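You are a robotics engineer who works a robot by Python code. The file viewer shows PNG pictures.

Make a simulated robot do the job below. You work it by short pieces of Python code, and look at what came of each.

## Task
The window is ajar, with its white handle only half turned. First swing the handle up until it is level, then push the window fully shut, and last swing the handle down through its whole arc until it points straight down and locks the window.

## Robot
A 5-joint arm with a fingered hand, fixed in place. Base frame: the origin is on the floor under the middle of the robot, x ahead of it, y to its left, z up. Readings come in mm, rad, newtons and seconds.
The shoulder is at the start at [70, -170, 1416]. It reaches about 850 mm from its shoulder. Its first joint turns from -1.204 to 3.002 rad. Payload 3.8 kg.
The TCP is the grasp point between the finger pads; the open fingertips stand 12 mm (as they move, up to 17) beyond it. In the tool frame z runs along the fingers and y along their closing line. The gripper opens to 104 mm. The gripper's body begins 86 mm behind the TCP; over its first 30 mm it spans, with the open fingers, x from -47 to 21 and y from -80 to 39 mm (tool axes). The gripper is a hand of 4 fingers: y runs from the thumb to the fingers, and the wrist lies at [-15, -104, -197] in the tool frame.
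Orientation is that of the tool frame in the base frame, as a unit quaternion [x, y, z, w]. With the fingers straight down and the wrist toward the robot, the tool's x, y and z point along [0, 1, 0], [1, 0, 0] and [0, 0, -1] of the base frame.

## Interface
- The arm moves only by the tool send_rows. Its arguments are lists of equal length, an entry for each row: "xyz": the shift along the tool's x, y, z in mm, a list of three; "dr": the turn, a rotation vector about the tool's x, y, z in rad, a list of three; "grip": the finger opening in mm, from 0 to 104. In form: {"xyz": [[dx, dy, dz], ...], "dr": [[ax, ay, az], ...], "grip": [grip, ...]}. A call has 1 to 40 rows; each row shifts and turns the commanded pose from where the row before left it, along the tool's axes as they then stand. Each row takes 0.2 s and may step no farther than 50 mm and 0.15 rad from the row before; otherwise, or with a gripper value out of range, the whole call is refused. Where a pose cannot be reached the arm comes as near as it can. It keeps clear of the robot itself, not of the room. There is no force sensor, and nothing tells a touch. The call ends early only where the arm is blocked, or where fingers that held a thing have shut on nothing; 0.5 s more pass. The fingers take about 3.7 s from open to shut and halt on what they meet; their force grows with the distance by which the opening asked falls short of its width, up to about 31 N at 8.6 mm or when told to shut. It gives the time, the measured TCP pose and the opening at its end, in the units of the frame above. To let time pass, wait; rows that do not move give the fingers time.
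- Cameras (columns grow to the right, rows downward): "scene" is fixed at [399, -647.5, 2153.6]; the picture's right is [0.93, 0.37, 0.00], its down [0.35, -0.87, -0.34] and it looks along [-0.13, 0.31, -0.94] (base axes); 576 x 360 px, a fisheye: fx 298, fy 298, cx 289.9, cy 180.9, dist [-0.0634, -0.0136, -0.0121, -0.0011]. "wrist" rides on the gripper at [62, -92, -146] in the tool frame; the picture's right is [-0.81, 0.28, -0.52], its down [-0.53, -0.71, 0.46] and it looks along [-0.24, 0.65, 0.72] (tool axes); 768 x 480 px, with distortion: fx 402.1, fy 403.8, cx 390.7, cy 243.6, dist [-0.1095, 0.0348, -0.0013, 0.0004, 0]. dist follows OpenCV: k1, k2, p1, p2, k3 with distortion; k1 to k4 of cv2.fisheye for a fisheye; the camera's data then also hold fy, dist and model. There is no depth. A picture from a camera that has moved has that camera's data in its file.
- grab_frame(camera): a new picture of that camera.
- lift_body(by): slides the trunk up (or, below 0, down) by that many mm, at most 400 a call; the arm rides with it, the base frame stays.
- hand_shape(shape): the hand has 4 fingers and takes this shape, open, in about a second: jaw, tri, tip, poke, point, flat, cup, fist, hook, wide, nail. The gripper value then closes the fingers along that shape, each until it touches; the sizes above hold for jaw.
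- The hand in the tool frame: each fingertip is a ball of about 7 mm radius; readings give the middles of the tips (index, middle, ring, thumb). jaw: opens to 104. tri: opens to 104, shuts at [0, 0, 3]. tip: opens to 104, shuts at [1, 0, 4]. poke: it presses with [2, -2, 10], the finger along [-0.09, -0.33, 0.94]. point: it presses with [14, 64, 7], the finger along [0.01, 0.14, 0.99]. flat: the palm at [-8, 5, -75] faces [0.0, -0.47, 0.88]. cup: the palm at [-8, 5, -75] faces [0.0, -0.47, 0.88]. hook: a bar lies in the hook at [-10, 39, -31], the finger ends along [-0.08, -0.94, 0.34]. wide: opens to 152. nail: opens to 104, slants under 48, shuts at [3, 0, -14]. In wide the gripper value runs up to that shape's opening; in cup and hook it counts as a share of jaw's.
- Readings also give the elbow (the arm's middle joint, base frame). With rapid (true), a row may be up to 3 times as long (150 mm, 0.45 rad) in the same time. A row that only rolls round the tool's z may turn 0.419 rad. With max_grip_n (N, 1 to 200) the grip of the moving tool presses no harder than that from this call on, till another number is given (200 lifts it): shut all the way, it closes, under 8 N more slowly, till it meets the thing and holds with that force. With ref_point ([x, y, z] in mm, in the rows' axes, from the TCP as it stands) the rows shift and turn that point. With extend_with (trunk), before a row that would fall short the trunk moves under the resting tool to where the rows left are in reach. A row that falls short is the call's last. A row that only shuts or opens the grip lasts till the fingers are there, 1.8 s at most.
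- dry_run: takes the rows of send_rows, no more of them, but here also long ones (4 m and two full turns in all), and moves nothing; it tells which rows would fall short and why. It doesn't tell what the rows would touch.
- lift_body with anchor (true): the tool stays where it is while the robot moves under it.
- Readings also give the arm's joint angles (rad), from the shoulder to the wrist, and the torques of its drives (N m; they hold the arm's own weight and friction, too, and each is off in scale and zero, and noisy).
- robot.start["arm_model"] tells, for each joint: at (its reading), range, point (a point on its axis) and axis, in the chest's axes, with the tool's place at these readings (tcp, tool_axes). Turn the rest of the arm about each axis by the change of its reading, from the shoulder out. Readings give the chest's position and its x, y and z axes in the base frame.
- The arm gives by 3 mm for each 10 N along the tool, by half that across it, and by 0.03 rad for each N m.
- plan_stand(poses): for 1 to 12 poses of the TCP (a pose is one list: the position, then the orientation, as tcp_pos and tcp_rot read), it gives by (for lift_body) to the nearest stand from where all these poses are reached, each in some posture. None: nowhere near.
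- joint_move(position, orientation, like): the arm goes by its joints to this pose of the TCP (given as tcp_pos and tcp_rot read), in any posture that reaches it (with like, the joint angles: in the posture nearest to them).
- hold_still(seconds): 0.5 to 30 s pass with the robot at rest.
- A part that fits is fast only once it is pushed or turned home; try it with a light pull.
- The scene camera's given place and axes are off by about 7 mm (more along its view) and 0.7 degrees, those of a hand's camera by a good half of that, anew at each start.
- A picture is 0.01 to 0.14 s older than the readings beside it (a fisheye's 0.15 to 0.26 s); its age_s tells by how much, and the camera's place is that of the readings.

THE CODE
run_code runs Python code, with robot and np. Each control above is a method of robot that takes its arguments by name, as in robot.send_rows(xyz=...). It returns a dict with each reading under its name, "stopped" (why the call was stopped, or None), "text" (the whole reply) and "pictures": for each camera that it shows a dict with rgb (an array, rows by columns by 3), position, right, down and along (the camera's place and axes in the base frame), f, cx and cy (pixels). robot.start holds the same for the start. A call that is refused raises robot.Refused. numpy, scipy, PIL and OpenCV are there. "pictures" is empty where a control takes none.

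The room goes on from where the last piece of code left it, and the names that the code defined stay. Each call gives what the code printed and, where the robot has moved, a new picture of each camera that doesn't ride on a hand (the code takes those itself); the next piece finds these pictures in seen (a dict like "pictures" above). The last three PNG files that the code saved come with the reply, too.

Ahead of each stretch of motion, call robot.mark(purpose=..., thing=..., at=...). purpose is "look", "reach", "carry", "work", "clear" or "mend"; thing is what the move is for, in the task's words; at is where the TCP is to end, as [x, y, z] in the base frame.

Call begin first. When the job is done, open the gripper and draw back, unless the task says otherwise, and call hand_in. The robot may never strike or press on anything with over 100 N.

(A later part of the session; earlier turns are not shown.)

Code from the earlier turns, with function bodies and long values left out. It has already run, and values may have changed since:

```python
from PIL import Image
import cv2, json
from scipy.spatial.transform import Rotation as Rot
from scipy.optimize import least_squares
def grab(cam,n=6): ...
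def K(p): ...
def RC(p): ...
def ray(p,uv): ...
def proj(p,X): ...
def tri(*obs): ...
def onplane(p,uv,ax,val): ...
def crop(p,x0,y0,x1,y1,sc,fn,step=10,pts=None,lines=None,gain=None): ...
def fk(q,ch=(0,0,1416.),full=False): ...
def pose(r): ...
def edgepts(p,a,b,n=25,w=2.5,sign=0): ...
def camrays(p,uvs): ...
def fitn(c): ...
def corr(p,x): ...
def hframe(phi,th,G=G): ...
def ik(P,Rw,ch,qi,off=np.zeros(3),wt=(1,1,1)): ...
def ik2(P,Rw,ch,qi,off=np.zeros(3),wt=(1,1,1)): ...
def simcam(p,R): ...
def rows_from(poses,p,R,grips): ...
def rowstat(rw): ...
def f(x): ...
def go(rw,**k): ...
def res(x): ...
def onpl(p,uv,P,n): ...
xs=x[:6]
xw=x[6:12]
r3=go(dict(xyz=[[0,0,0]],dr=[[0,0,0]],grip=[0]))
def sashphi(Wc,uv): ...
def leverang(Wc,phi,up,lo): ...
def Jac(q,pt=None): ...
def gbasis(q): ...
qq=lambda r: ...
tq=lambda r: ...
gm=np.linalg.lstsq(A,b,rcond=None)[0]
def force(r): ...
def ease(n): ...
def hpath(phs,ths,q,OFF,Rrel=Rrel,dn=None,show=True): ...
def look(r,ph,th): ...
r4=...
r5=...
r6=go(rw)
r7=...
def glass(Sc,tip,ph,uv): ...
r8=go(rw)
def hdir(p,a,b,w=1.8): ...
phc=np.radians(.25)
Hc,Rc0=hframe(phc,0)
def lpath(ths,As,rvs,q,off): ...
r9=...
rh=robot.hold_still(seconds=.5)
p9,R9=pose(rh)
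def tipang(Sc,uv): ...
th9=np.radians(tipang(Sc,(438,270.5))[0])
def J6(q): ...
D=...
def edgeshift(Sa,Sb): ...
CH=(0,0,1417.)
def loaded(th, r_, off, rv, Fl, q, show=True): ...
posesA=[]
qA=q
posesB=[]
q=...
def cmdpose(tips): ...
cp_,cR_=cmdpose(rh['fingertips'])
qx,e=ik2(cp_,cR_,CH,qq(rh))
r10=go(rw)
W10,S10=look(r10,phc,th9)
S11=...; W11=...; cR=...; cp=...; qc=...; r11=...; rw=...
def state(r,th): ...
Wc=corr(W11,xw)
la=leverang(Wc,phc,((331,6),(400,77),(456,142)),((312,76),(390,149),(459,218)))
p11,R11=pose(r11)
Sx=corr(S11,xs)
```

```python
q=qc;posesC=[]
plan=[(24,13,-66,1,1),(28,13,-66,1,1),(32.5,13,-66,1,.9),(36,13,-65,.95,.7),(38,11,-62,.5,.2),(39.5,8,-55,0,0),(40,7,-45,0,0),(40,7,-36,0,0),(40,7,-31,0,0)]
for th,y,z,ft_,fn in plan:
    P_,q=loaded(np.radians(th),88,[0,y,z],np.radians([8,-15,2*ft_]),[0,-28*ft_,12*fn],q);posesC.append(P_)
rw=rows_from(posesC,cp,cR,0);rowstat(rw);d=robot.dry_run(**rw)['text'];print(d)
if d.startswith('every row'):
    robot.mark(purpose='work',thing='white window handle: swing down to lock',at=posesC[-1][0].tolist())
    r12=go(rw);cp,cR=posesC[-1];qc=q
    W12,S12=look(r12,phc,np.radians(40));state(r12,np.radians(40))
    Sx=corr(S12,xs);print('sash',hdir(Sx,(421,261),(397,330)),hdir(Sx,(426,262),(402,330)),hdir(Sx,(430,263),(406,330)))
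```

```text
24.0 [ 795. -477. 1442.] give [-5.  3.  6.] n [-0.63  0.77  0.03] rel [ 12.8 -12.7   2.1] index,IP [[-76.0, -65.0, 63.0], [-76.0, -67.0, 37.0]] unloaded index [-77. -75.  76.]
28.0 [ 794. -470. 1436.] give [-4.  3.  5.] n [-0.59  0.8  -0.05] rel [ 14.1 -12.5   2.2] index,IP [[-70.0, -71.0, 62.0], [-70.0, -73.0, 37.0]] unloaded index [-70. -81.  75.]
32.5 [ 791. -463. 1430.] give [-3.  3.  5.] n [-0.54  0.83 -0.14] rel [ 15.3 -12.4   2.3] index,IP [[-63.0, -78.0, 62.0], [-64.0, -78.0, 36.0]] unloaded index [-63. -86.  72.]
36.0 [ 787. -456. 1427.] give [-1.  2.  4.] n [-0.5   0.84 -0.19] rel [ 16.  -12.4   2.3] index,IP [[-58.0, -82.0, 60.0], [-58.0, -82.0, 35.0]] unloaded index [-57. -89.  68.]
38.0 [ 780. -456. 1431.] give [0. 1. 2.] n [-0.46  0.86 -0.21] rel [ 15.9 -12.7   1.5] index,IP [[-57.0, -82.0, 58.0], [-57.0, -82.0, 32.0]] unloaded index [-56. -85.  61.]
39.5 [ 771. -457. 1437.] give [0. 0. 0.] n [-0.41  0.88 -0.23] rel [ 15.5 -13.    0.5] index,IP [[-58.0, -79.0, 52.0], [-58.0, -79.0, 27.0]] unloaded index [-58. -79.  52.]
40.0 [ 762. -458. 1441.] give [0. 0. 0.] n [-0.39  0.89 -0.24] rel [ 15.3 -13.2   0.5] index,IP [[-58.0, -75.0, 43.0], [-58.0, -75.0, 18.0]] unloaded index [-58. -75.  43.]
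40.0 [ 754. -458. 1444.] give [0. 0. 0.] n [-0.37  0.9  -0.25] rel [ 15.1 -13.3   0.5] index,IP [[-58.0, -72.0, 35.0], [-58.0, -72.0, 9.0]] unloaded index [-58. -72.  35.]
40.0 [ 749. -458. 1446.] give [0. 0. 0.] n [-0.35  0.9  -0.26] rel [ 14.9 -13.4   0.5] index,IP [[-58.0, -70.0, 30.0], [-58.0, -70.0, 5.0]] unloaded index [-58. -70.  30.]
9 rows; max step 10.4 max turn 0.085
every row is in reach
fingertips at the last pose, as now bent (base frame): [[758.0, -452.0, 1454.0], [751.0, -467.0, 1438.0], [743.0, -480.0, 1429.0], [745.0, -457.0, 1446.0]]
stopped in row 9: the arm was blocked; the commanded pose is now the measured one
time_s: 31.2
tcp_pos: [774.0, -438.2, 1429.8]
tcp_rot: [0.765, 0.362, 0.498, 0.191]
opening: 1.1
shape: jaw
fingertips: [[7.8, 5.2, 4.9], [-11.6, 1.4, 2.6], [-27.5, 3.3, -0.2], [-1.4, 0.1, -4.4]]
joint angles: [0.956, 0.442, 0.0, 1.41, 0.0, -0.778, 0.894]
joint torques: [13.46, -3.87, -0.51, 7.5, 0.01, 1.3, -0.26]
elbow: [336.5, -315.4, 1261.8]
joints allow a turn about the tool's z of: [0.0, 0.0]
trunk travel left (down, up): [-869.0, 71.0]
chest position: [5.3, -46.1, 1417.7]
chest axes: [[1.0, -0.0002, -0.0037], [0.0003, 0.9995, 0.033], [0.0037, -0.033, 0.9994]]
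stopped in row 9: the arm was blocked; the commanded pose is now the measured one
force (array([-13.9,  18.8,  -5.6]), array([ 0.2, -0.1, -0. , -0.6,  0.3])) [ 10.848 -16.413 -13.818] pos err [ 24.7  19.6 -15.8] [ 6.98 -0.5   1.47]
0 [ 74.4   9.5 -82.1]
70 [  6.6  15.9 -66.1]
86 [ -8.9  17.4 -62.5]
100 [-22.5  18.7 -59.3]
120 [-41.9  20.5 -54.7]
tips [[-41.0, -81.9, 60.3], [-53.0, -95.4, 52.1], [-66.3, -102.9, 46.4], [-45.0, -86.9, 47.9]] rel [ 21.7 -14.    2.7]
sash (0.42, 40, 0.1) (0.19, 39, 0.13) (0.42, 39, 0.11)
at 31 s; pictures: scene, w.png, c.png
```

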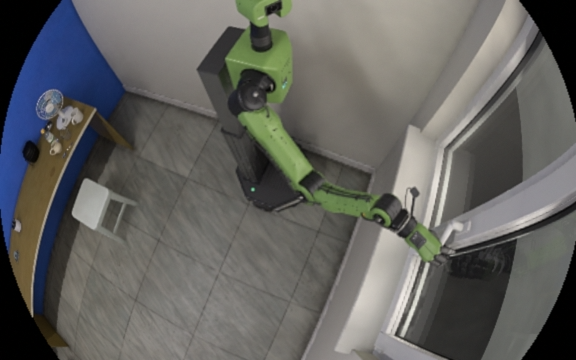

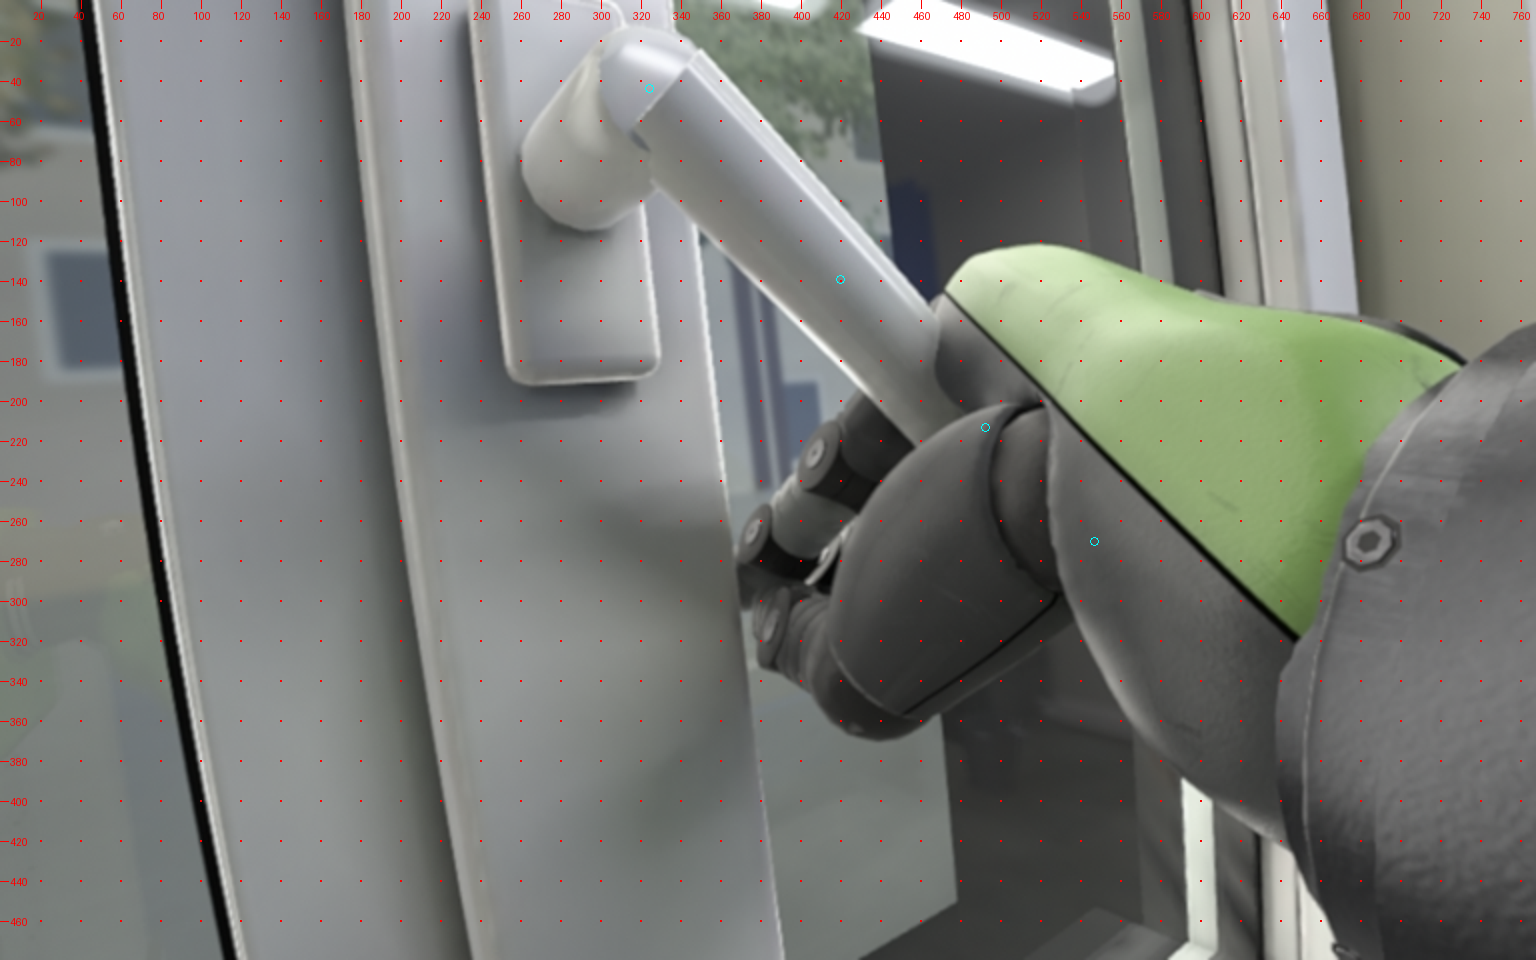

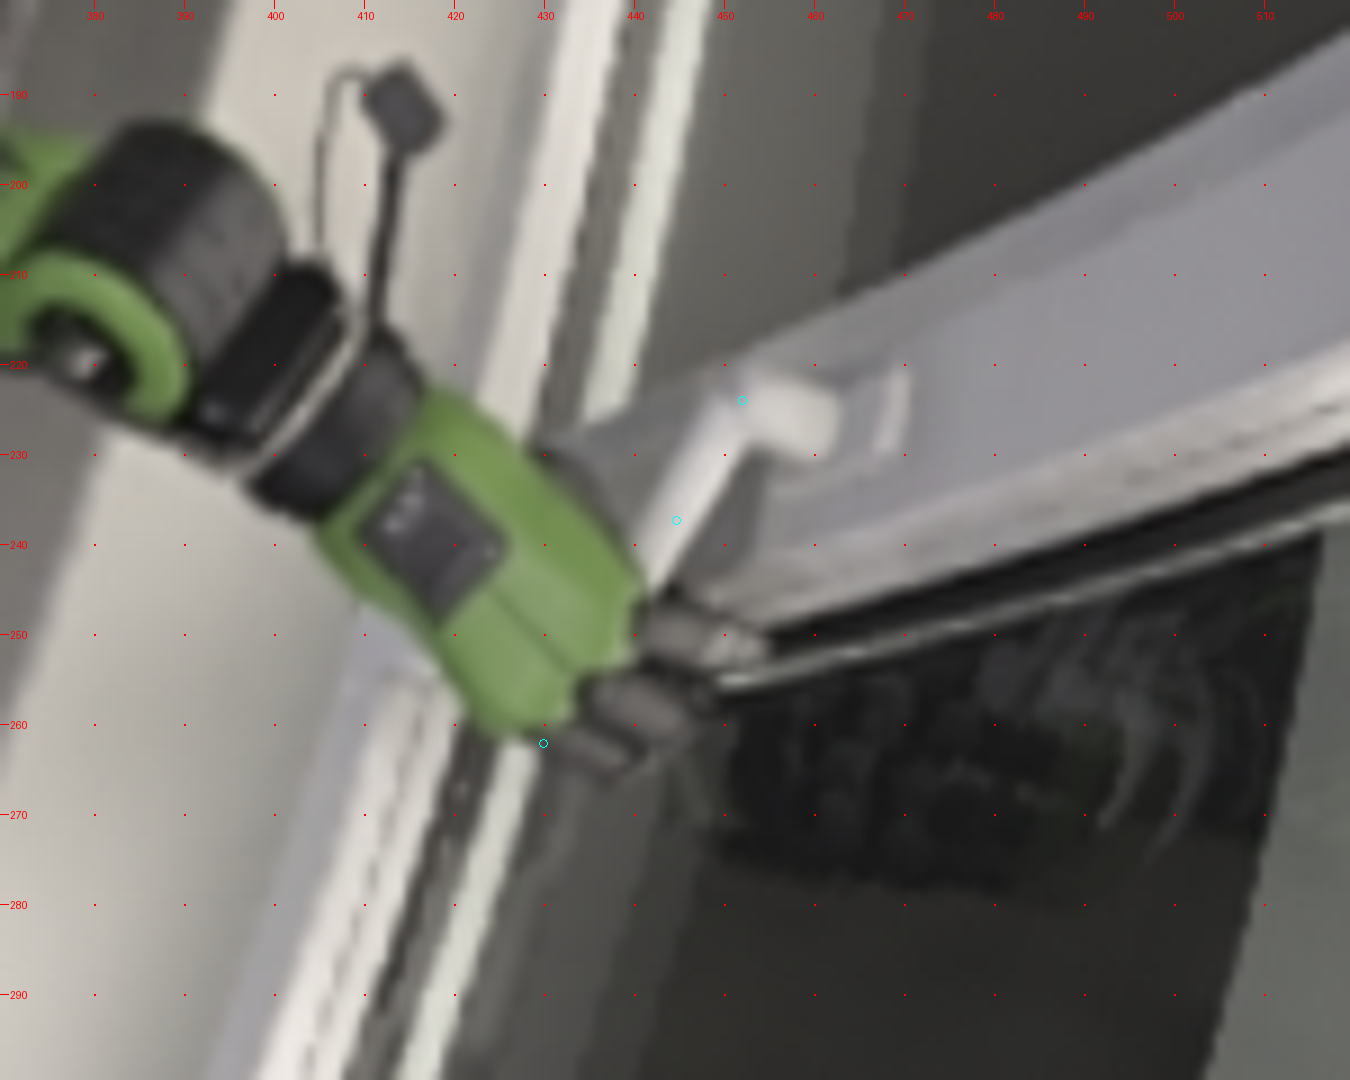

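```python
cp12,cR12=cmdpose(r12['fingertips']);p12,R12=pose(r12);print('cmd now',cp12,np.degrees(Rot.from_matrix(R12.T@cR12).as_rotvec()))
def chest(r): return np.array(r['chest position']),Rot.from_matrix(np.array(r['chest axes']).T).as_matrix()
def fkw(q,r):
    c,C=chest(r);p,R=fk(q,(0,0,0));return c+C@p,C@R
D2=[(r,fk(np.array(c))) for r,c in D[:7]]+[(rh,(cp_,cR_)),(r10,posesA[-1]),(r11,posesB[-1]),(r9,(cp_,cR_)),(r12,(cp12,cR12))]
for w_ in[300]:
  for r,(P,Q_) in D2:
    c,C=chest(r);qn,_=ik(P,Q_,CH,qq(r),wt=(w_,)*3);qw,e=ik(C.T@(P-c)+[-.7,.8,.5],C.T@Q_,(0,0,0),qq(r),wt=(w_,)*3)
    print('chest',(c-[-.7,.8,1416.5]).round(0),'dq nominal',qq(r)-qn,'dq world',qq(r)-qw,'dtau',(tq(r)-gbasis(qq(r))@gm).round(1),'fk-meas',(fkw(qq(r),r)[0]-pose(r)[0]).round(0))
Wc=corr(W12,xw);la=leverang(Wc,phc,((351,25),(440,125),(464,151)),((328,92),(380,146),(456,221)));print(la)
```

```text
would fall short: row 1 (row 1: the arm can't take that pose from this posture; short by 461.0 mm and 0.017 rad; no clear posture reaches the last pose from here; with extend_with the robot looks for a place from which the rows are in reach)
fingertips at the last pose, as now bent (base frame): [[314.0, -439.0, 1640.0], [306.0, -450.0, 1626.0], [301.0, -465.0, 1619.0], [302.0, -442.0, 1634.0]]
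[1.001 1.    0.999]
cmd now [ 766.029 -430.202 1437.289] [-3.662 -0.285 -1.031]
chest [ 0. -0.  0.] dq nominal [ 0.004 -0.005  0.     0.    -0.001] dq world [ 0.002 -0.004 -0.001  0.003  0.   ] dtau [-0.5  0.7  0.2 -0.1  0.1] fk-meas [-1.  1.  1.]
chest [ 2. -1.  0.] dq nominal [ 0.002 -0.004  0.002 -0.003 -0.   ] dq world [ 0.008 -0.013 -0.009  0.005 -0.011] dtau [6.4 5.  0.5 0.9 0.3] fk-meas [-0.  0.  1.]
chest [ 5.  1. -0.] dq nominal [ 0.006 -0.024 -0.017  0.007 -0.018] dq world [ 0.011 -0.041 -0.026  0.011 -0.036] dtau [17.2 13.5  2.9  0.9 -0.2] fk-meas [1. 1. 0.]
chest [ 6. -0. -0.] dq nominal [ 0.004 -0.027 -0.021  0.007 -0.013] dq world [ 0.009 -0.044 -0.037  0.016 -0.03 ] dtau [20.1 11.8  4.7  1.7 -0.2] fk-meas [ 1.  1. -0.]
chest [ 7. -2. -0.] dq nominal [ 0.007 -0.029 -0.031  0.022 -0.018] dq world [ 0.014 -0.046 -0.054  0.037 -0.035] dtau [19.7 13.   6.8  2.  -0.2] fk-meas [1. 0. 2.]
chest [ 1. -1. -0.] dq nominal [ 0.008 -0.003 -0.017  0.022 -0.002] dq world [ 0.009 -0.005 -0.026  0.031 -0.003] dtau [5.3 2.8 1.5 0.6 0.2] fk-meas [ 0. -0. -0.]
chest [-2. -4. -0.] dq nominal [-0.012  0.01   0.005  0.038  0.011] dq world [-0.017  0.02   0.005  0.043  0.022] dtau [ 4.4 -4.2  2.1  0.9  0.3] fk-meas [ 1. -1.  1.]
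chest [-3. -4.  1.] dq nominal [-0.005 -0.001  0.034 -0.023  0.017] dq world [-0.01   0.006  0.041 -0.024  0.027] dtau [-3.7 -5.4 -1.8 -0.5 -0.2] fk-meas [-0.  2.  4.]
chest [ 0. -1. -0.] dq nominal [-0.001 -0.     0.004 -0.004  0.003] dq world [-0.001  0.    -0.002  0.002  0.003] dtau [-0.7  0.7  0.4 -0.2  0.1] fk-meas [-0. -1.  1.]
chest [ -6. -16.  -1.] dq nominal [-0.028 -0.014  0.117 -0.114  0.018] dq world [-0.041  0.015  0.112 -0.097  0.055] dtau [-18.4 -17.9  -6.6  -2.6  -0.8] fk-meas [-1. -1. -2.]
chest [ -4. -17.   0.] dq nominal [-0.003 -0.02   0.06  -0.062 -0.007] dq world [-0.011  0.006  0.047 -0.042  0.025] dtau [-3.8 -9.1 -1.7 -0.5 -0.1] fk-meas [-0.  1.  1.]
chest [  6. -47.   1.] dq nominal [ 0.031 -0.067  0.046 -0.103 -0.064] dq world [ 0.033 -0.014 -0.071 -0.004 -0.002] dtau [-3.5 -8.2  3.   0.3 -0.3] fk-meas [ 2. -1. -0.]
(np.float64(41.92), [[41.8, 11.5], [42.1, -10.6]])
at 31 s; pictures: scene
```

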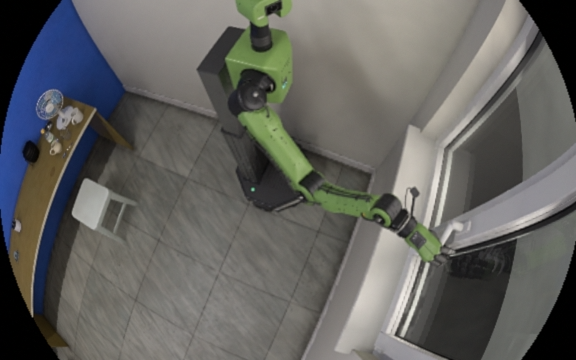

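```python
th12=np.radians(42.8);cp,cR=cp12,cR12
P_,q=loaded(th12,86,[0,5,-60],np.radians([10,-15,0]),[0,0,0],qq(r12))
def blend(a,b,ss,q):
    out=[]
    for s in ss:
        q,_=ik2(a[0]+(b[0]-a[0])*s,a[1]@Rot.from_rotvec(Rot.from_matrix(a[1].T@b[1]).as_rotvec()*s).as_matrix(),CH,q);out.append(fk(q,CH))
    return out
ps=blend((cp,cR),P_,[.3,.6,.85,1],q);rw=rows_from(ps,cp,cR,0);rowstat(rw)
robot.mark(purpose='mend',thing='white window handle: ease the load off',at=P_[0].tolist())
r13=go(rw);cp,cR=ps[-1];qc=q
W13,S13=look(r13,phc,th12);state(r13,th12)
def sashdir(Sn):
    Sx=corr(Sn,xs);a=[hdir(Sx,(421,261),(397,330)),hdir(Sx,(426,262),(402,330)),hdir(Sx,(430,263),(406,330))];print('sash',a,round(np.mean([x[0] for x in a]),2))
sashdir(S13)
```

```text
42.8 [ 777. -453. 1434.] give [0. 0. 0.] n [-0.4   0.87 -0.29] rel [ 16.2 -13.4   0.4] index,IP [[-53.0, -81.0, 58.0], [-53.0, -81.0, 32.0]] unloaded index [-53. -81.  58.]
4 rows; max step 7.6 max turn 0.015
None
time_s: 32.5
tcp_pos: [778.5, -440.9, 1435.5]
tcp_rot: [0.754, 0.34, 0.522, 0.211]
opening: 0.3
shape: jaw
fingertips: [[6.0, 0.7, 3.0], [-13.0, 3.7, 2.7], [-27.7, -1.9, -2.1], [-1.9, 7.4, -4.7]]
joint angles: [0.962, 0.504, 0.0, 1.262, 0.0, -0.599, 0.986]
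joint torques: [12.45, 4.12, -0.22, 2.44, 0.02, 0.21, 0.07]
elbow: [332.3, -333.9, 1270.2]
joints allow a turn about the tool's z of: [0.0, 0.0]
trunk travel left (down, up): [-869.0, 71.0]
chest position: [-2.8, 0.4, 1415.2]
chest axes: [[1.0, 0.0019, 0.0015], [-0.0019, 1.0, -0.0001], [-0.0015, 0.0001, 1.0]]
force (array([-1.7,  0.7, -6.4]), array([ 0.1, -0. ,  0. , -0.4, -0.2])) [-3.829 -5.177 -1.697] pos err [ 1.9 12.1  1. ] [ 0.83  0.15 -0.02]
0 [ 73.9   7.4 -81.3]
70 [  5.8  10.4 -65.5]
86 [ -9.8  11.1 -61.9]
100 [-23.4  11.7 -58.8]
120 [-42.9  12.5 -54.3]
tips [[-42.4, -79.1, 61.0], [-58.3, -89.2, 57.2], [-65.4, -100.6, 47.8], [-52.9, -76.8, 54.0]] rel [ 17.  -13.3   0.5]
sash [(0.34, 40, 0.1), (0.18, 40, 0.14), (0.39, 39, 0.1)] 0.3
at 32 s; pictures: scene, w.png, c.png
```

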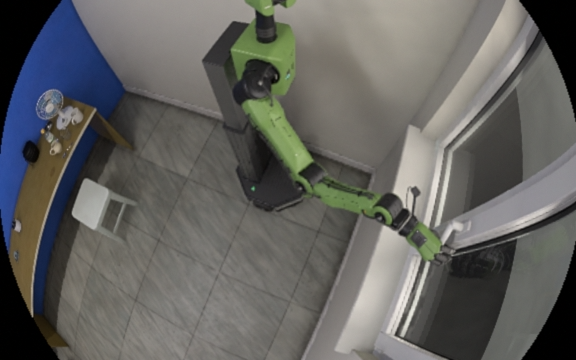

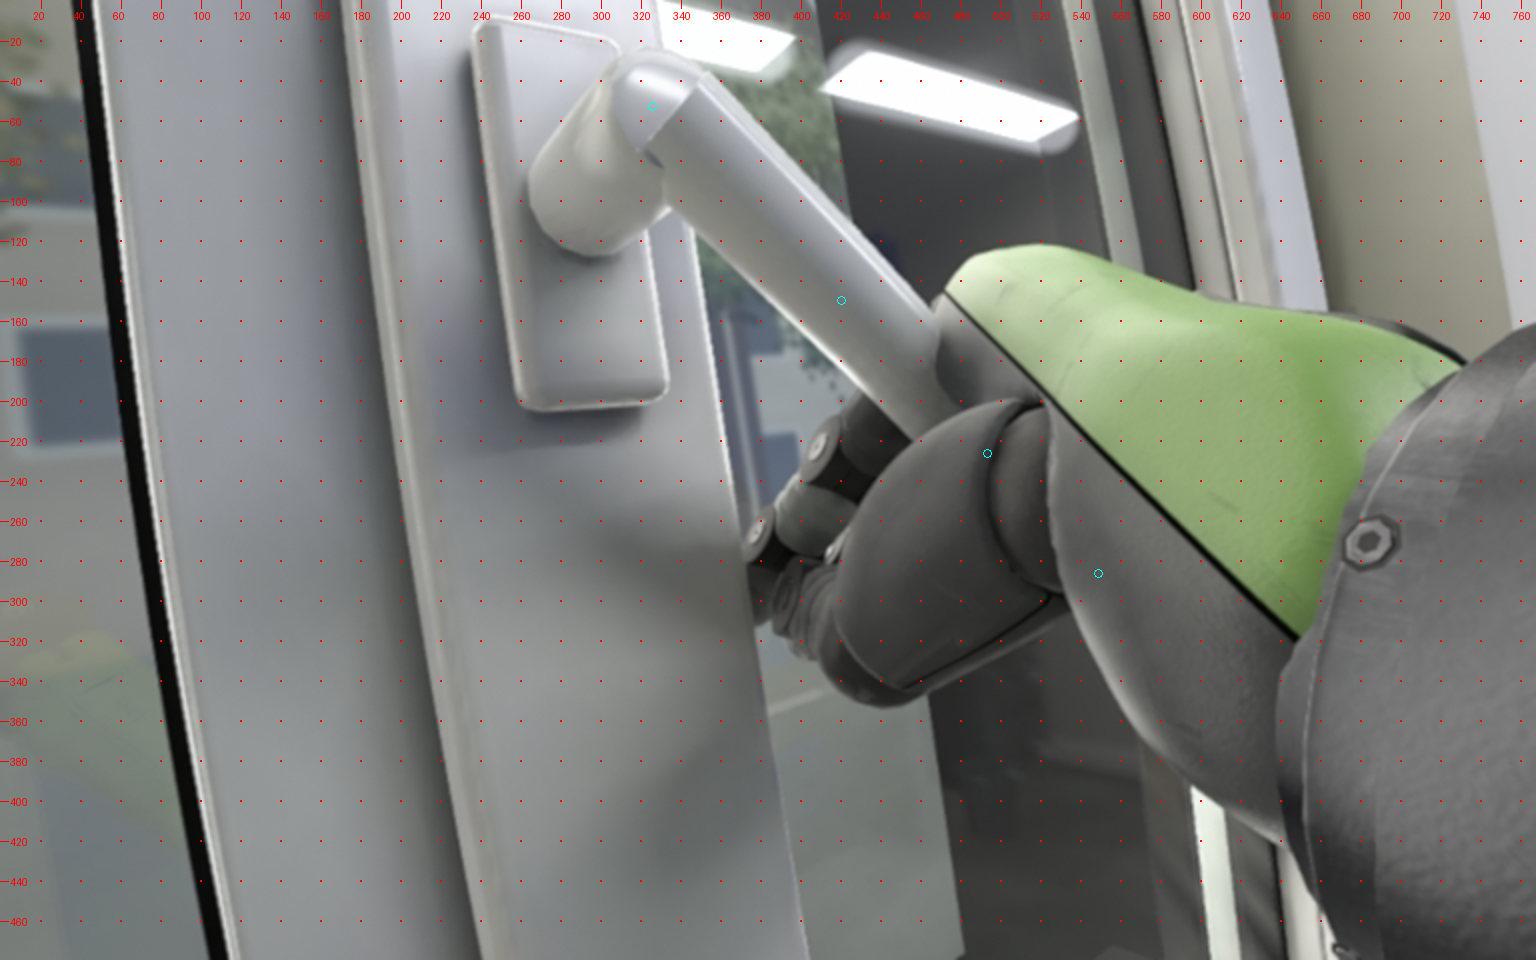

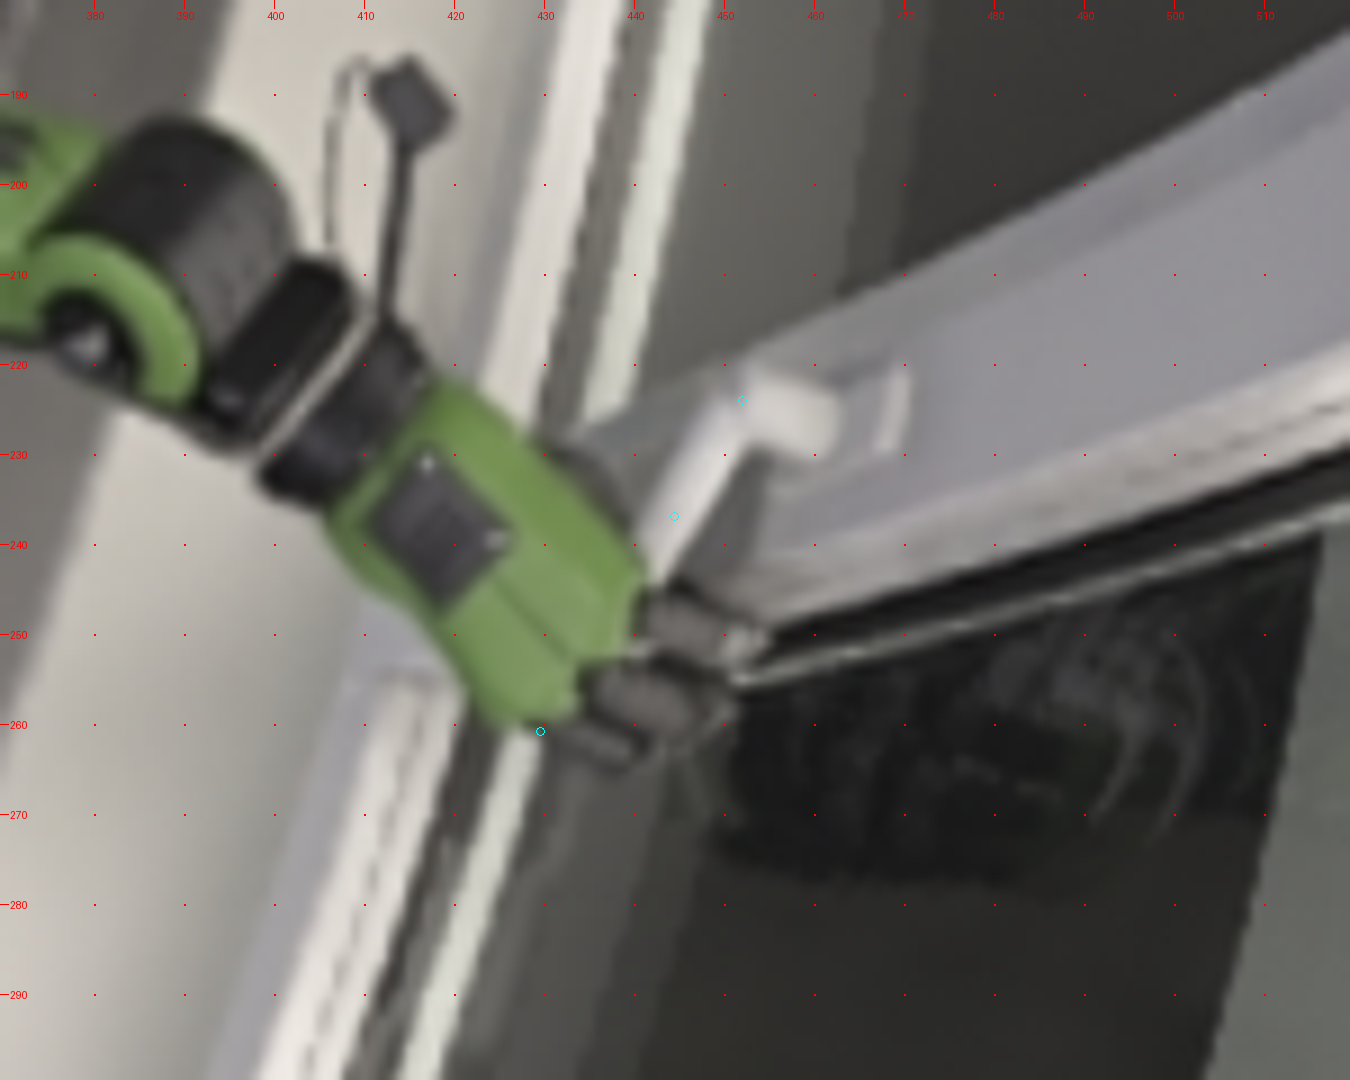

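```python
c13=cmdpose(r13['fingertips']);print(c13[0],cp,np.degrees(Rot.from_matrix(cR.T@c13[1]).as_rotvec()))
p13,R13=pose(r13)
DD=[(r3,D2[1][1],[0,2,-17]),(r4,D2[2][1],[0,-6,-18]),(r5,D2[3][1],[0,-5,-19]),(r6,D2[4][1],[0,-5,-19]),(r7,D2[5][1],[12,-4,-74]),(r8,D2[6][1],[12,-4,-75]),(rh,(cp_,cR_),[10,6,-72]),(r10,posesA[-1],[0,0,-60]),(r11,posesB[-1],[10,10,-69]),(r13,c13,[8,10,-66])]
def predict(mode,r,cmd,pt,F,a):
    c,C=chest(r);P,Q_=cmd;q=qq(r);J,R=J6(q);w=np.r_[F,np.cross(R@np.array(pt)/1000,F)]
    if 'w' in mode:P=C.T@(P-c)+[-.7,.8,1416.5];Q_=C.T@Q_
    p,_=fk(q);e=np.r_[(P-p)/1000,Rot.from_matrix(Q_@R.T).as_rotvec()]
    Cp=R@np.diag([.15,.15,.3])@R.T*1e-3*np.exp(a[0]);Cr=np.eye(3)*.03*np.exp(a[1])
    Cm=np.block([[Cp,np.zeros((3,3))],[np.zeros((3,3)),Cr]])
    Wm=np.linalg.inv(Cm) if 'I' in mode else np.diag([1,1,1]+[np.exp(2*a[2])*.09]*3)
    dq=np.linalg.solve(J.T@Wm@J,J.T@Wm@(e+Cm@w));d=J@dq
    return np.r_[d[:3]*1000/1.5,d[3:]/.005],J.T@w
for mode in['In','Iw','An','Aw']:
    def f(x):
        out=[x[:3]/2]
        for i,(r,cmd,pt) in enumerate(DD):
            F=x[3+3*i:6+3*i];d,tau=predict(mode,r,cmd,pt,F,x[:3]);dt=tq(r)-gbasis(qq(r))@gm
            out+=[d,(dt+tau)/([1.2,1.2,.8,.25,.15]+.08*abs(dt))]
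        return np.concatenate(out)
    s=least_squares(f,np.r_[0,0,0,np.concatenate([-force(r)[0] for r,_,_ in DD])]);print(mode,round(s.cost,1),np.exp(s.x[:3]))
    for i,(r,cmd,pt) in enumerate(DD):
        F=s.x[3+3*i:6+3*i];p,R=pose(r);print('   F',F.round(0),'M',np.cross((p+R@pt)/1000,F).round(0),'tilt mrad',(Rot.from_matrix(chest(r)[1]).as_rotvec()*1000).round(1),'res',round(np.linalg.norm(s.fun[3+11*i:14+11*i]),1))
```

```text
would fall short: row 1 (row 1: the arm can't take that pose from this posture; short by 464.0 mm and 0.017 rad; the last pose is in reach with the trunk moved by -300.0 mm; with extend_with the robot looks for a place from which the rows are in reach)
fingertips at the last pose, as now bent (base frame): [[314.0, -462.0, 1617.0], [310.0, -477.0, 1606.0], [301.0, -484.0, 1596.0], [308.0, -472.0, 1618.0]]
[1.002 1.    1.   ]
[ 776.654 -453.361 1434.101] [ 776.555 -452.981 1434.464] [-0.021 -0.039  0.013]
In 235.6 [3.302 0.322 1.   ]
   F [-1.  4. -8.] M [-2.  4.  2.] tilt mrad [-0.3  1.1  0.5] res 3.2
   F [  6.  11. -19.] M [-7. 22. 10.] tilt mrad [-1.3  2.8  0.2] res 4.3
   F [  9.  10. -23.] M [-4. 29. 11.] tilt mrad [-0.1  3.5  0. ] res 4.9
   F [ 10.   8. -24.] M [-1. 32. 11.] tilt mrad [0.4 4.1 0.1] res 3.9
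   F [ 2.  1. -5.] M [0. 6. 2.] tilt mrad [0.2 0.5 0.2] res 3.5
   F [-6. -6. -6.] M [12. -5. -7.] tilt mrad [ 2.5 -2.1 -1.7] res 6.4
   F [-5. -1.  4.] M [ -0. -11.  -3.] tilt mrad [ 2.7 -3.1  1.1] res 5.8
   F [ 0.  1. -0.] M [-2.  0.  1.] tilt mrad [0.1 0.1 0. ] res 1.4
   F [-5. 17. 14.] M [-31. -18.   9.] tilt mrad [11.3 -5.9 -0.9] res 16.1
   F [3. 7. 4.] M [-13.   1.   7.] tilt mrad [-0.1 -1.5  1.9] res 7.5
Iw 159.3 [2.795 0.87  1.   ]
   F [ 2.  4. -8.] M [-2.  8.  4.] tilt mrad [-0.3  1.1  0.5] res 2.8
   F [ 13.  15. -22.] M [-13.  34.  17.] tilt mrad [-1.3  2.8  0.2] res 3.5
   F [ 16.  14. -25.] M [-9. 41. 17.] tilt mrad [-0.1  3.5  0. ] res 6.7
   F [ 19.  11. -26.] M [-5. 45. 17.] tilt mrad [0.4 4.1 0.1] res 6.2
   F [ 3.  0. -5.] M [2. 8. 1.] tilt mrad [0.2 0.5 0.2] res 2.8
   F [-9. -9. -7.] M [ 18.  -8. -11.] tilt mrad [ 2.5 -2.1 -1.7] res 6.1
   F [-10.  -5.   4.] M [  6. -18.  -8.] tilt mrad [ 2.7 -3.1  1.1] res 4.7
   F [0. 0. 0.] M [-1.  1.  0.] tilt mrad [0.1 0.1 0. ] res 1.5
   F [-15.  -9.  17.] M [  6. -34. -13.] tilt mrad [11.3 -5.9 -0.9] res 8.5
   F [1. 7. 3.] M [-12.  -1.   5.] tilt mrad [-0.1 -1.5  1.9] res 8.5
An 78.3 [4.372 0.578 6.267]
   F [ -2.   7. -12.] M [-6.  4.  4.] tilt mrad [-0.3  1.1  0.5] res 1.9
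   F [-12.  14. -32.] M [-6.  4.  4.] tilt mrad [-1.3  2.8  0.2] res 3.3
   F [ -8.  12. -33.] M [-2. 11.  4.] tilt mrad [-0.1  3.5  0. ] res 4.8
   F [ -8.  10. -35.] M [ 1. 12.  3.] tilt mrad [0.4 4.1 0.1] res 3.7
   F [-2.  3. -8.] M [-1.  2.  1.] tilt mrad [0.2 0.5 0.2] res 2.3
   F [-5.  1. -9.] M [ 2. -2. -1.] tilt mrad [ 2.5 -2.1 -1.7] res 6.3
   F [-4. -5.  5.] M [  5. -11.  -5.] tilt mrad [ 2.7 -3.1  1.1] res 4.2
   F [0. 0. 0.] M [-0.  0.  0.] tilt mrad [0.1 0.1 0. ] res 1.4
   F [ -2. -22.  29.] M [ 19. -24. -17.] tilt mrad [11.3 -5.9 -0.9] res 3.1
   F [ 2. -7.  9.] M [ 6. -4. -4.] tilt mrad [-0.1 -1.5  1.9] res 5.5
Aw 100.8 [4.978 0.604 4.769]
   F [ -1.   7. -12.] M [-5.  7.  5.] tilt mrad [-0.3  1.1  0.5] res 1.5
   F [ -8.  15. -31.] M [-8.  9.  6.] tilt mrad [-1.3  2.8  0.2] res 3.3
   F [ -3.  12. -33.] M [-2. 17.  6.] tilt mrad [-0.1  3.5  0. ] res 5.4
   F [ -4.  10. -35.] M [ 2. 17.  5.] tilt mrad [0.4 4.1 0.1] res 4.2
   F [-1.  3. -8.] M [-1.  4.  2.] tilt mrad [0.2 0.5 0.2] res 1.9
   F [ -7.   3. -10.] M [-1. -3. -0.] tilt mrad [ 2.5 -2.1 -1.7] res 6.9
   F [-5. -5.  5.] M [  5. -12.  -6.] tilt mrad [ 2.7 -3.1  1.1] res 4.8
   F [ 0. -0.  0.] M [0. 0. 0.] tilt mrad [0.1 0.1 0. ] res 1.5
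   F [ -7. -24.  22.] M [ 26. -27. -21.] tilt mrad [11.3 -5.9 -0.9] res 4.1
   F [ 0. -7.  8.] M [ 7. -5. -5.] tilt mrad [-0.1 -1.5  1.9] res 6.9
at 32 s; pictures: scene
```

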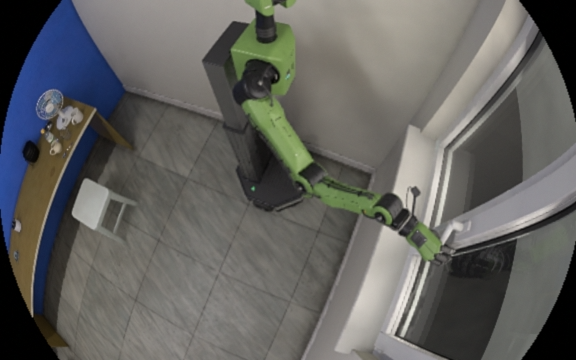

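```python
th13=np.radians(42.3);q=qc;ps=[]
for y,z,r_ in[(0,-59,88),(-1,-55,89),(0,-46,89),(3,-36,89),(5,-29,89),(6,-26,89)]:
    P_,q=loaded(th13,r_,[0,y,z],np.radians([8,-15,0]),[0,0,0],q);ps.append(P_)
rw=rows_from(ps,cp,cR,0);rowstat(rw)
robot.mark(purpose='mend',thing='white window handle: take it in the fingers, clear of the upright',at=P_[0].tolist())
r14=go(rw);cp,cR=ps[-1];qc=q
W14,S14=look(r14,phc,th13);state(r14,th13);sashdir(S14)
```

```text
42.3 [ 777. -459. 1438.] give [0. 0. 0.] n [-0.4   0.87 -0.27] rel [ 15.5 -13.1   0.5] index,IP [[-59.0, -77.0, 58.0], [-59.0, -78.0, 33.0]] unloaded index [-59. -77.  58.]
42.3 [ 774. -460. 1440.] give [0. 0. 0.] n [-0.39  0.88 -0.27] rel [ 15.3 -13.2   0.5] index,IP [[-61.0, -76.0, 55.0], [-61.0, -76.0, 29.0]] unloaded index [-61. -76.  55.]
42.3 [ 765. -460. 1442.] give [0. 0. 0.] n [-0.37  0.89 -0.28] rel [ 15.2 -13.3   0.5] index,IP [[-60.0, -73.0, 46.0], [-60.0, -74.0, 20.0]] unloaded index [-60. -73.  46.]
42.3 [ 755. -458. 1443.] give [0. 0. 0.] n [-0.35  0.89 -0.28] rel [ 15.1 -13.4   0.5] index,IP [[-59.0, -72.0, 36.0], [-58.0, -72.0, 10.0]] unloaded index [-59. -72.  36.]
42.3 [ 748. -457. 1444.] give [0. 0. 0.] n [-0.33  0.9  -0.29] rel [ 15.  -13.5   0.5] index,IP [[-57.0, -71.0, 29.0], [-57.0, -71.0, 3.0]] unloaded index [-57. -71.  29.]
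42.3 [ 745. -456. 1445.] give [0. 0. 0.] n [-0.32  0.9  -0.29] rel [ 15.  -13.5   0.5] index,IP [[-57.0, -71.0, 26.0], [-56.0, -71.0, 0.0]] unloaded index [-57. -71.  26.]
6 rows; max step 10.4 max turn 0.016
None
time_s: 34.2
tcp_pos: [750.2, -456.1, 1442.1]
tcp_rot: [0.752, 0.331, 0.523, 0.224]
opening: 0.3
shape: jaw
fingertips: [[5.2, 5.3, 4.4], [-12.8, 0.6, 4.5], [-27.0, 0.6, -1.4], [-3.5, 6.7, -4.5]]
joint angles: [0.883, 0.578, 0.0, 1.408, 0.0, -0.661, 1.058]
joint torques: [13.08, 5.09, -0.26, 5.17, 0.02, 0.75, -0.02]
elbow: [307.4, -358.6, 1255.6]
joints allow a turn about the tool's z of: [0.0, 0.0]
trunk travel left (down, up): [-869.0, 71.0]
chest position: [2.8, -1.3, 1415.8]
chest axes: [[1.0, 0.0, -0.002], [0.0, 1.0, 0.0016], [0.002, -0.0016, 1.0]]
force (array([-10.5,   5.2,  -4.5]), array([ 0.1, -0. ,  0. , -0.3, -0. ])) [  0.851  -6.859 -10.477] pos err [ 5.4  0.3 -2.7] [ 0.41 -0.19  0.12]
0 [ 86.7   2.5 -52.7]
70 [ 18.7   5.6 -36.4]
86 [  3.1   6.3 -32.7]
100 [-10.5   6.9 -29.5]
120 [-29.9   7.8 -24.8]
tips [[-61.2, -70.3, 35.0], [-71.2, -85.1, 29.6], [-81.6, -92.1, 20.7], [-68.6, -71.8, 25.0]] rel [ 15.4 -13.7   0.7]
sash [(0.4, 38, 0.1), (0.16, 39, 0.16), (0.36, 38, 0.13)] 0.31
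at 34 s; pictures: scene, w.png, c.png
```

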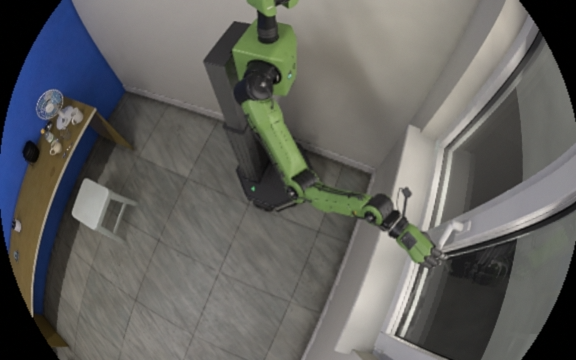

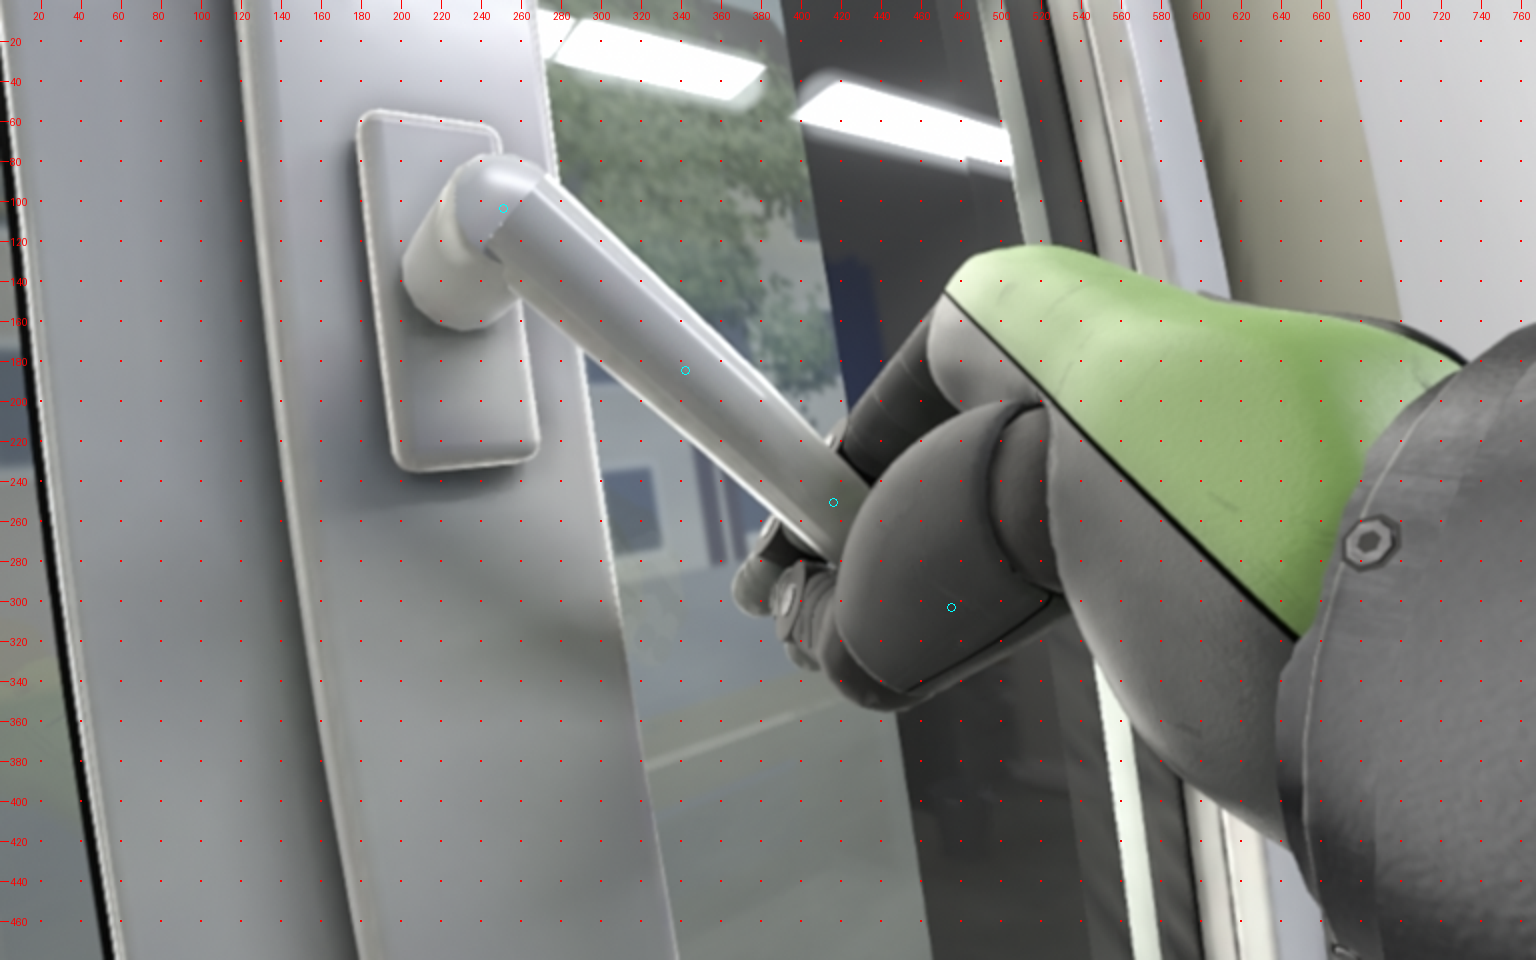

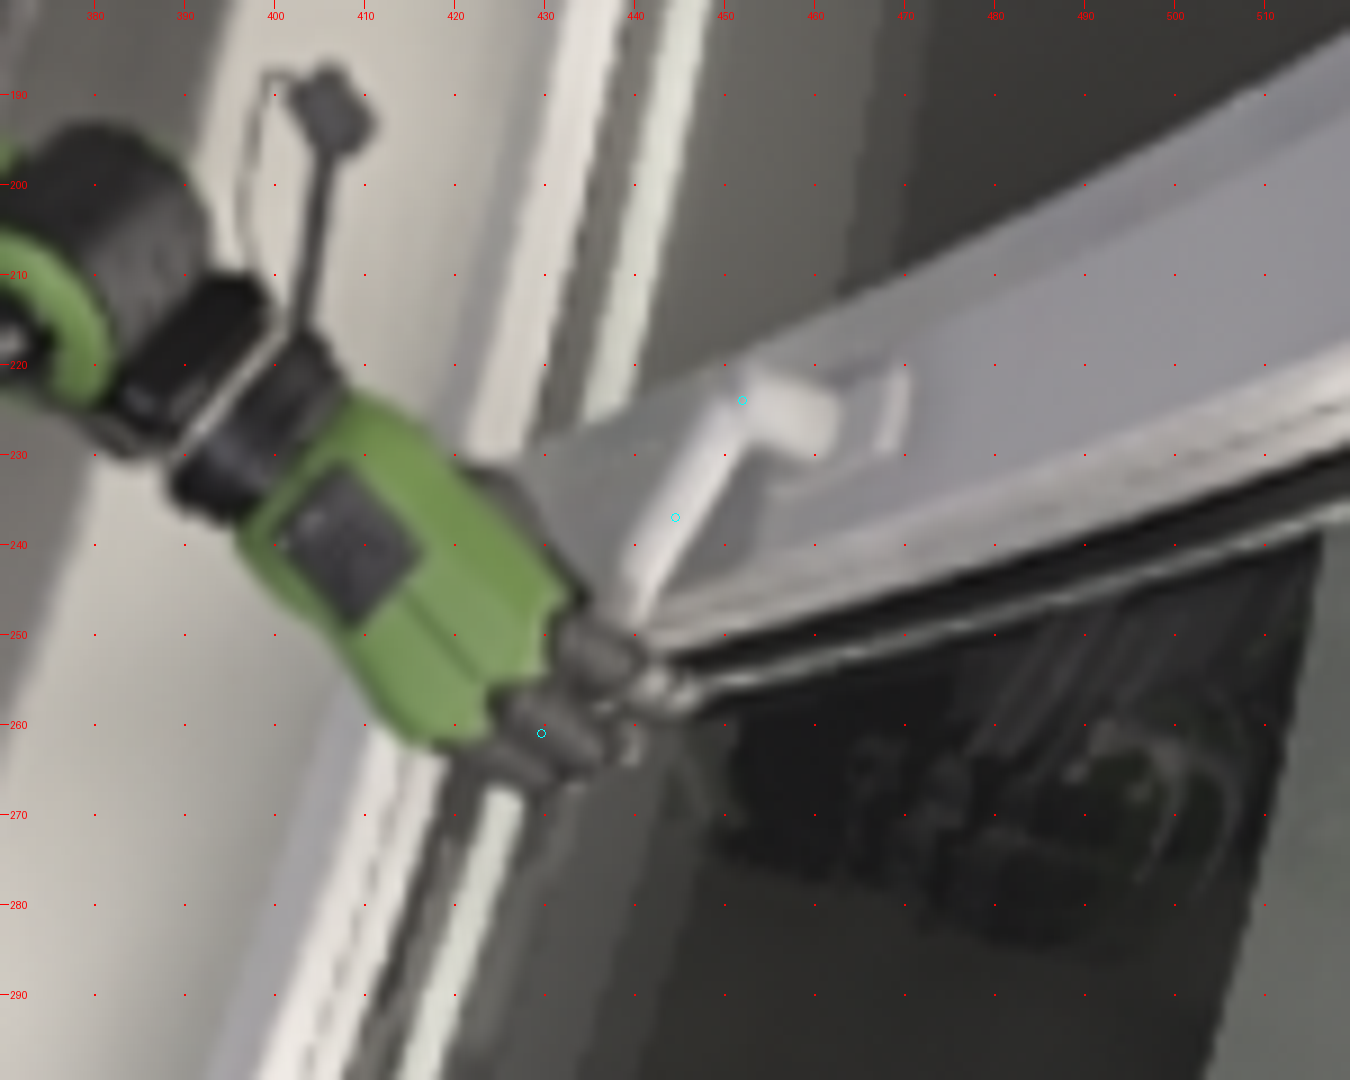

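```python
q=qc;ps=[]
for s,sb in zip(np.r_[0,ease(7)],[.35,.7,1,1,1,1,1,1]):
    P_,q=loaded(th13+(np.radians(61)-th13)*s,89,[0,6+7*sb,-26+2*sb],np.radians([8,-15,2*sb]),[0,0,0],q);ps.append(P_)
rw=rows_from(ps,cp,cR,0);rowstat(rw)
robot.mark(purpose='work',thing='white window handle: swing down to lock',at=P_[0].tolist())
r15=go(rw);cp,cR=ps[-1];qc=q
W15,S15=look(r15,phc,np.radians(61));state(r15,np.radians(61));sashdir(S15)
```

```text
42.3 [ 744. -454. 1443.] give [0. 0. 0.] n [-0.32  0.9  -0.3 ] rel [ 15.2 -13.5   1.3] index,IP [[-55.0, -72.0, 25.0], [-54.0, -72.0, -1.0]] unloaded index [-55. -72.  25.]
44.0 [ 742. -450. 1440.] give [0. 0. 0.] n [-0.31  0.89 -0.33] rel [ 15.5 -13.5   2. ] index,IP [[-51.0, -75.0, 23.0], [-50.0, -75.0, -3.0]] unloaded index [-51. -75.  23.]
46.7 [ 741. -445. 1437.] give [0. 0. 0.] n [-0.29  0.89 -0.36] rel [ 15.9 -13.5   2.7] index,IP [[-45.0, -78.0, 22.0], [-45.0, -78.0, -4.0]] unloaded index [-45. -78.  22.]
49.9 [ 741. -440. 1434.] give [0. 0. 0.] n [-0.26  0.88 -0.39] rel [ 16.  -13.6   2.7] index,IP [[-41.0, -81.0, 22.0], [-41.0, -81.0, -4.0]] unloaded index [-41. -81.  22.]
53.4 [ 741. -435. 1431.] give [0. 0. 0.] n [-0.24  0.88 -0.42] rel [ 16.1 -13.8   2.8] index,IP [[-36.0, -83.0, 22.0], [-36.0, -83.0, -4.0]] unloaded index [-36. -83.  22.]
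56.6 [ 741. -430. 1429.] give [0. 0. 0.] n [-0.21  0.87 -0.44] rel [ 16.1 -13.9   2.8] index,IP [[-31.0, -85.0, 22.0], [-31.0, -85.0, -4.0]] unloaded index [-31. -85.  22.]
59.3 [ 741. -426. 1428.] give [0. 0. 0.] n [-0.19  0.87 -0.45] rel [ 16.1 -14.    2.8] index,IP [[-27.0, -86.0, 22.0], [-27.0, -86.0, -4.0]] unloaded index [-27. -86.  22.]
61.0 [ 741. -423. 1427.] give [0. 0. 0.] n [-0.18  0.87 -0.46] rel [ 16.1 -14.1   2.8] index,IP [[-25.0, -87.0, 22.0], [-24.0, -87.0, -4.0]] unloaded index [-25. -87.  22.]
8 rows; max step 6.6 max turn 0.061
None
time_s: 36.2
tcp_pos: [748.0, -432.2, 1427.8]
tcp_rot: [0.785, 0.24, 0.566, 0.078]
opening: 0.3
shape: jaw
fingertips: [[7.0, 5.7, 4.2], [-12.8, 0.4, 2.4], [-27.7, 8.9, 1.3], [-2.0, 10.1, -4.4]]
joint angles: [0.899, 0.506, 0.0, 1.504, 0.0, -0.932, 1.314]
joint torques: [6.1, -6.02, -0.22, 4.96, -0.02, -1.19, -0.02]
elbow: [320.2, -334.8, 1254.5]
joints allow a turn about the tool's z of: [0.0, 0.0]
trunk travel left (down, up): [-869.0, 71.0]
chest position: [2.3, -18.7, 1416.6]
chest axes: [[1.0, 0.0, -0.0023], [0.0001, 0.9999, 0.0136], [0.0023, -0.0136, 0.9999]]
force (array([-15.9,  23.8, -15.7]), array([-0. ,  0. ,  0. ,  0.1, -0.4])) [ -2.16  -28.488 -15.796] pos err [ 7.3 -8.9  1.1] [ 0.92 -0.07 -0.44]
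0 [ 87.6  -4.8 -50. ]
70 [ 19.7   0.8 -33.7]
86 [  4.2   2.  -30. ]
100 [ -9.4   3.1 -26.7]
120 [-28.7   4.7 -22. ]
tips [[-38.7, -83.3, 33.4], [-43.5, -101.6, 25.3], [-58.0, -110.5, 23.1], [-47.9, -86.2, 24.5]] rel [ 17.  -14.1   2.5]
sash [(0.38, 40, 0.1), (0.1, 39, 0.14), (0.3, 40, 0.12)] 0.26
at 36 s; pictures: scene, w.png, c.png
```

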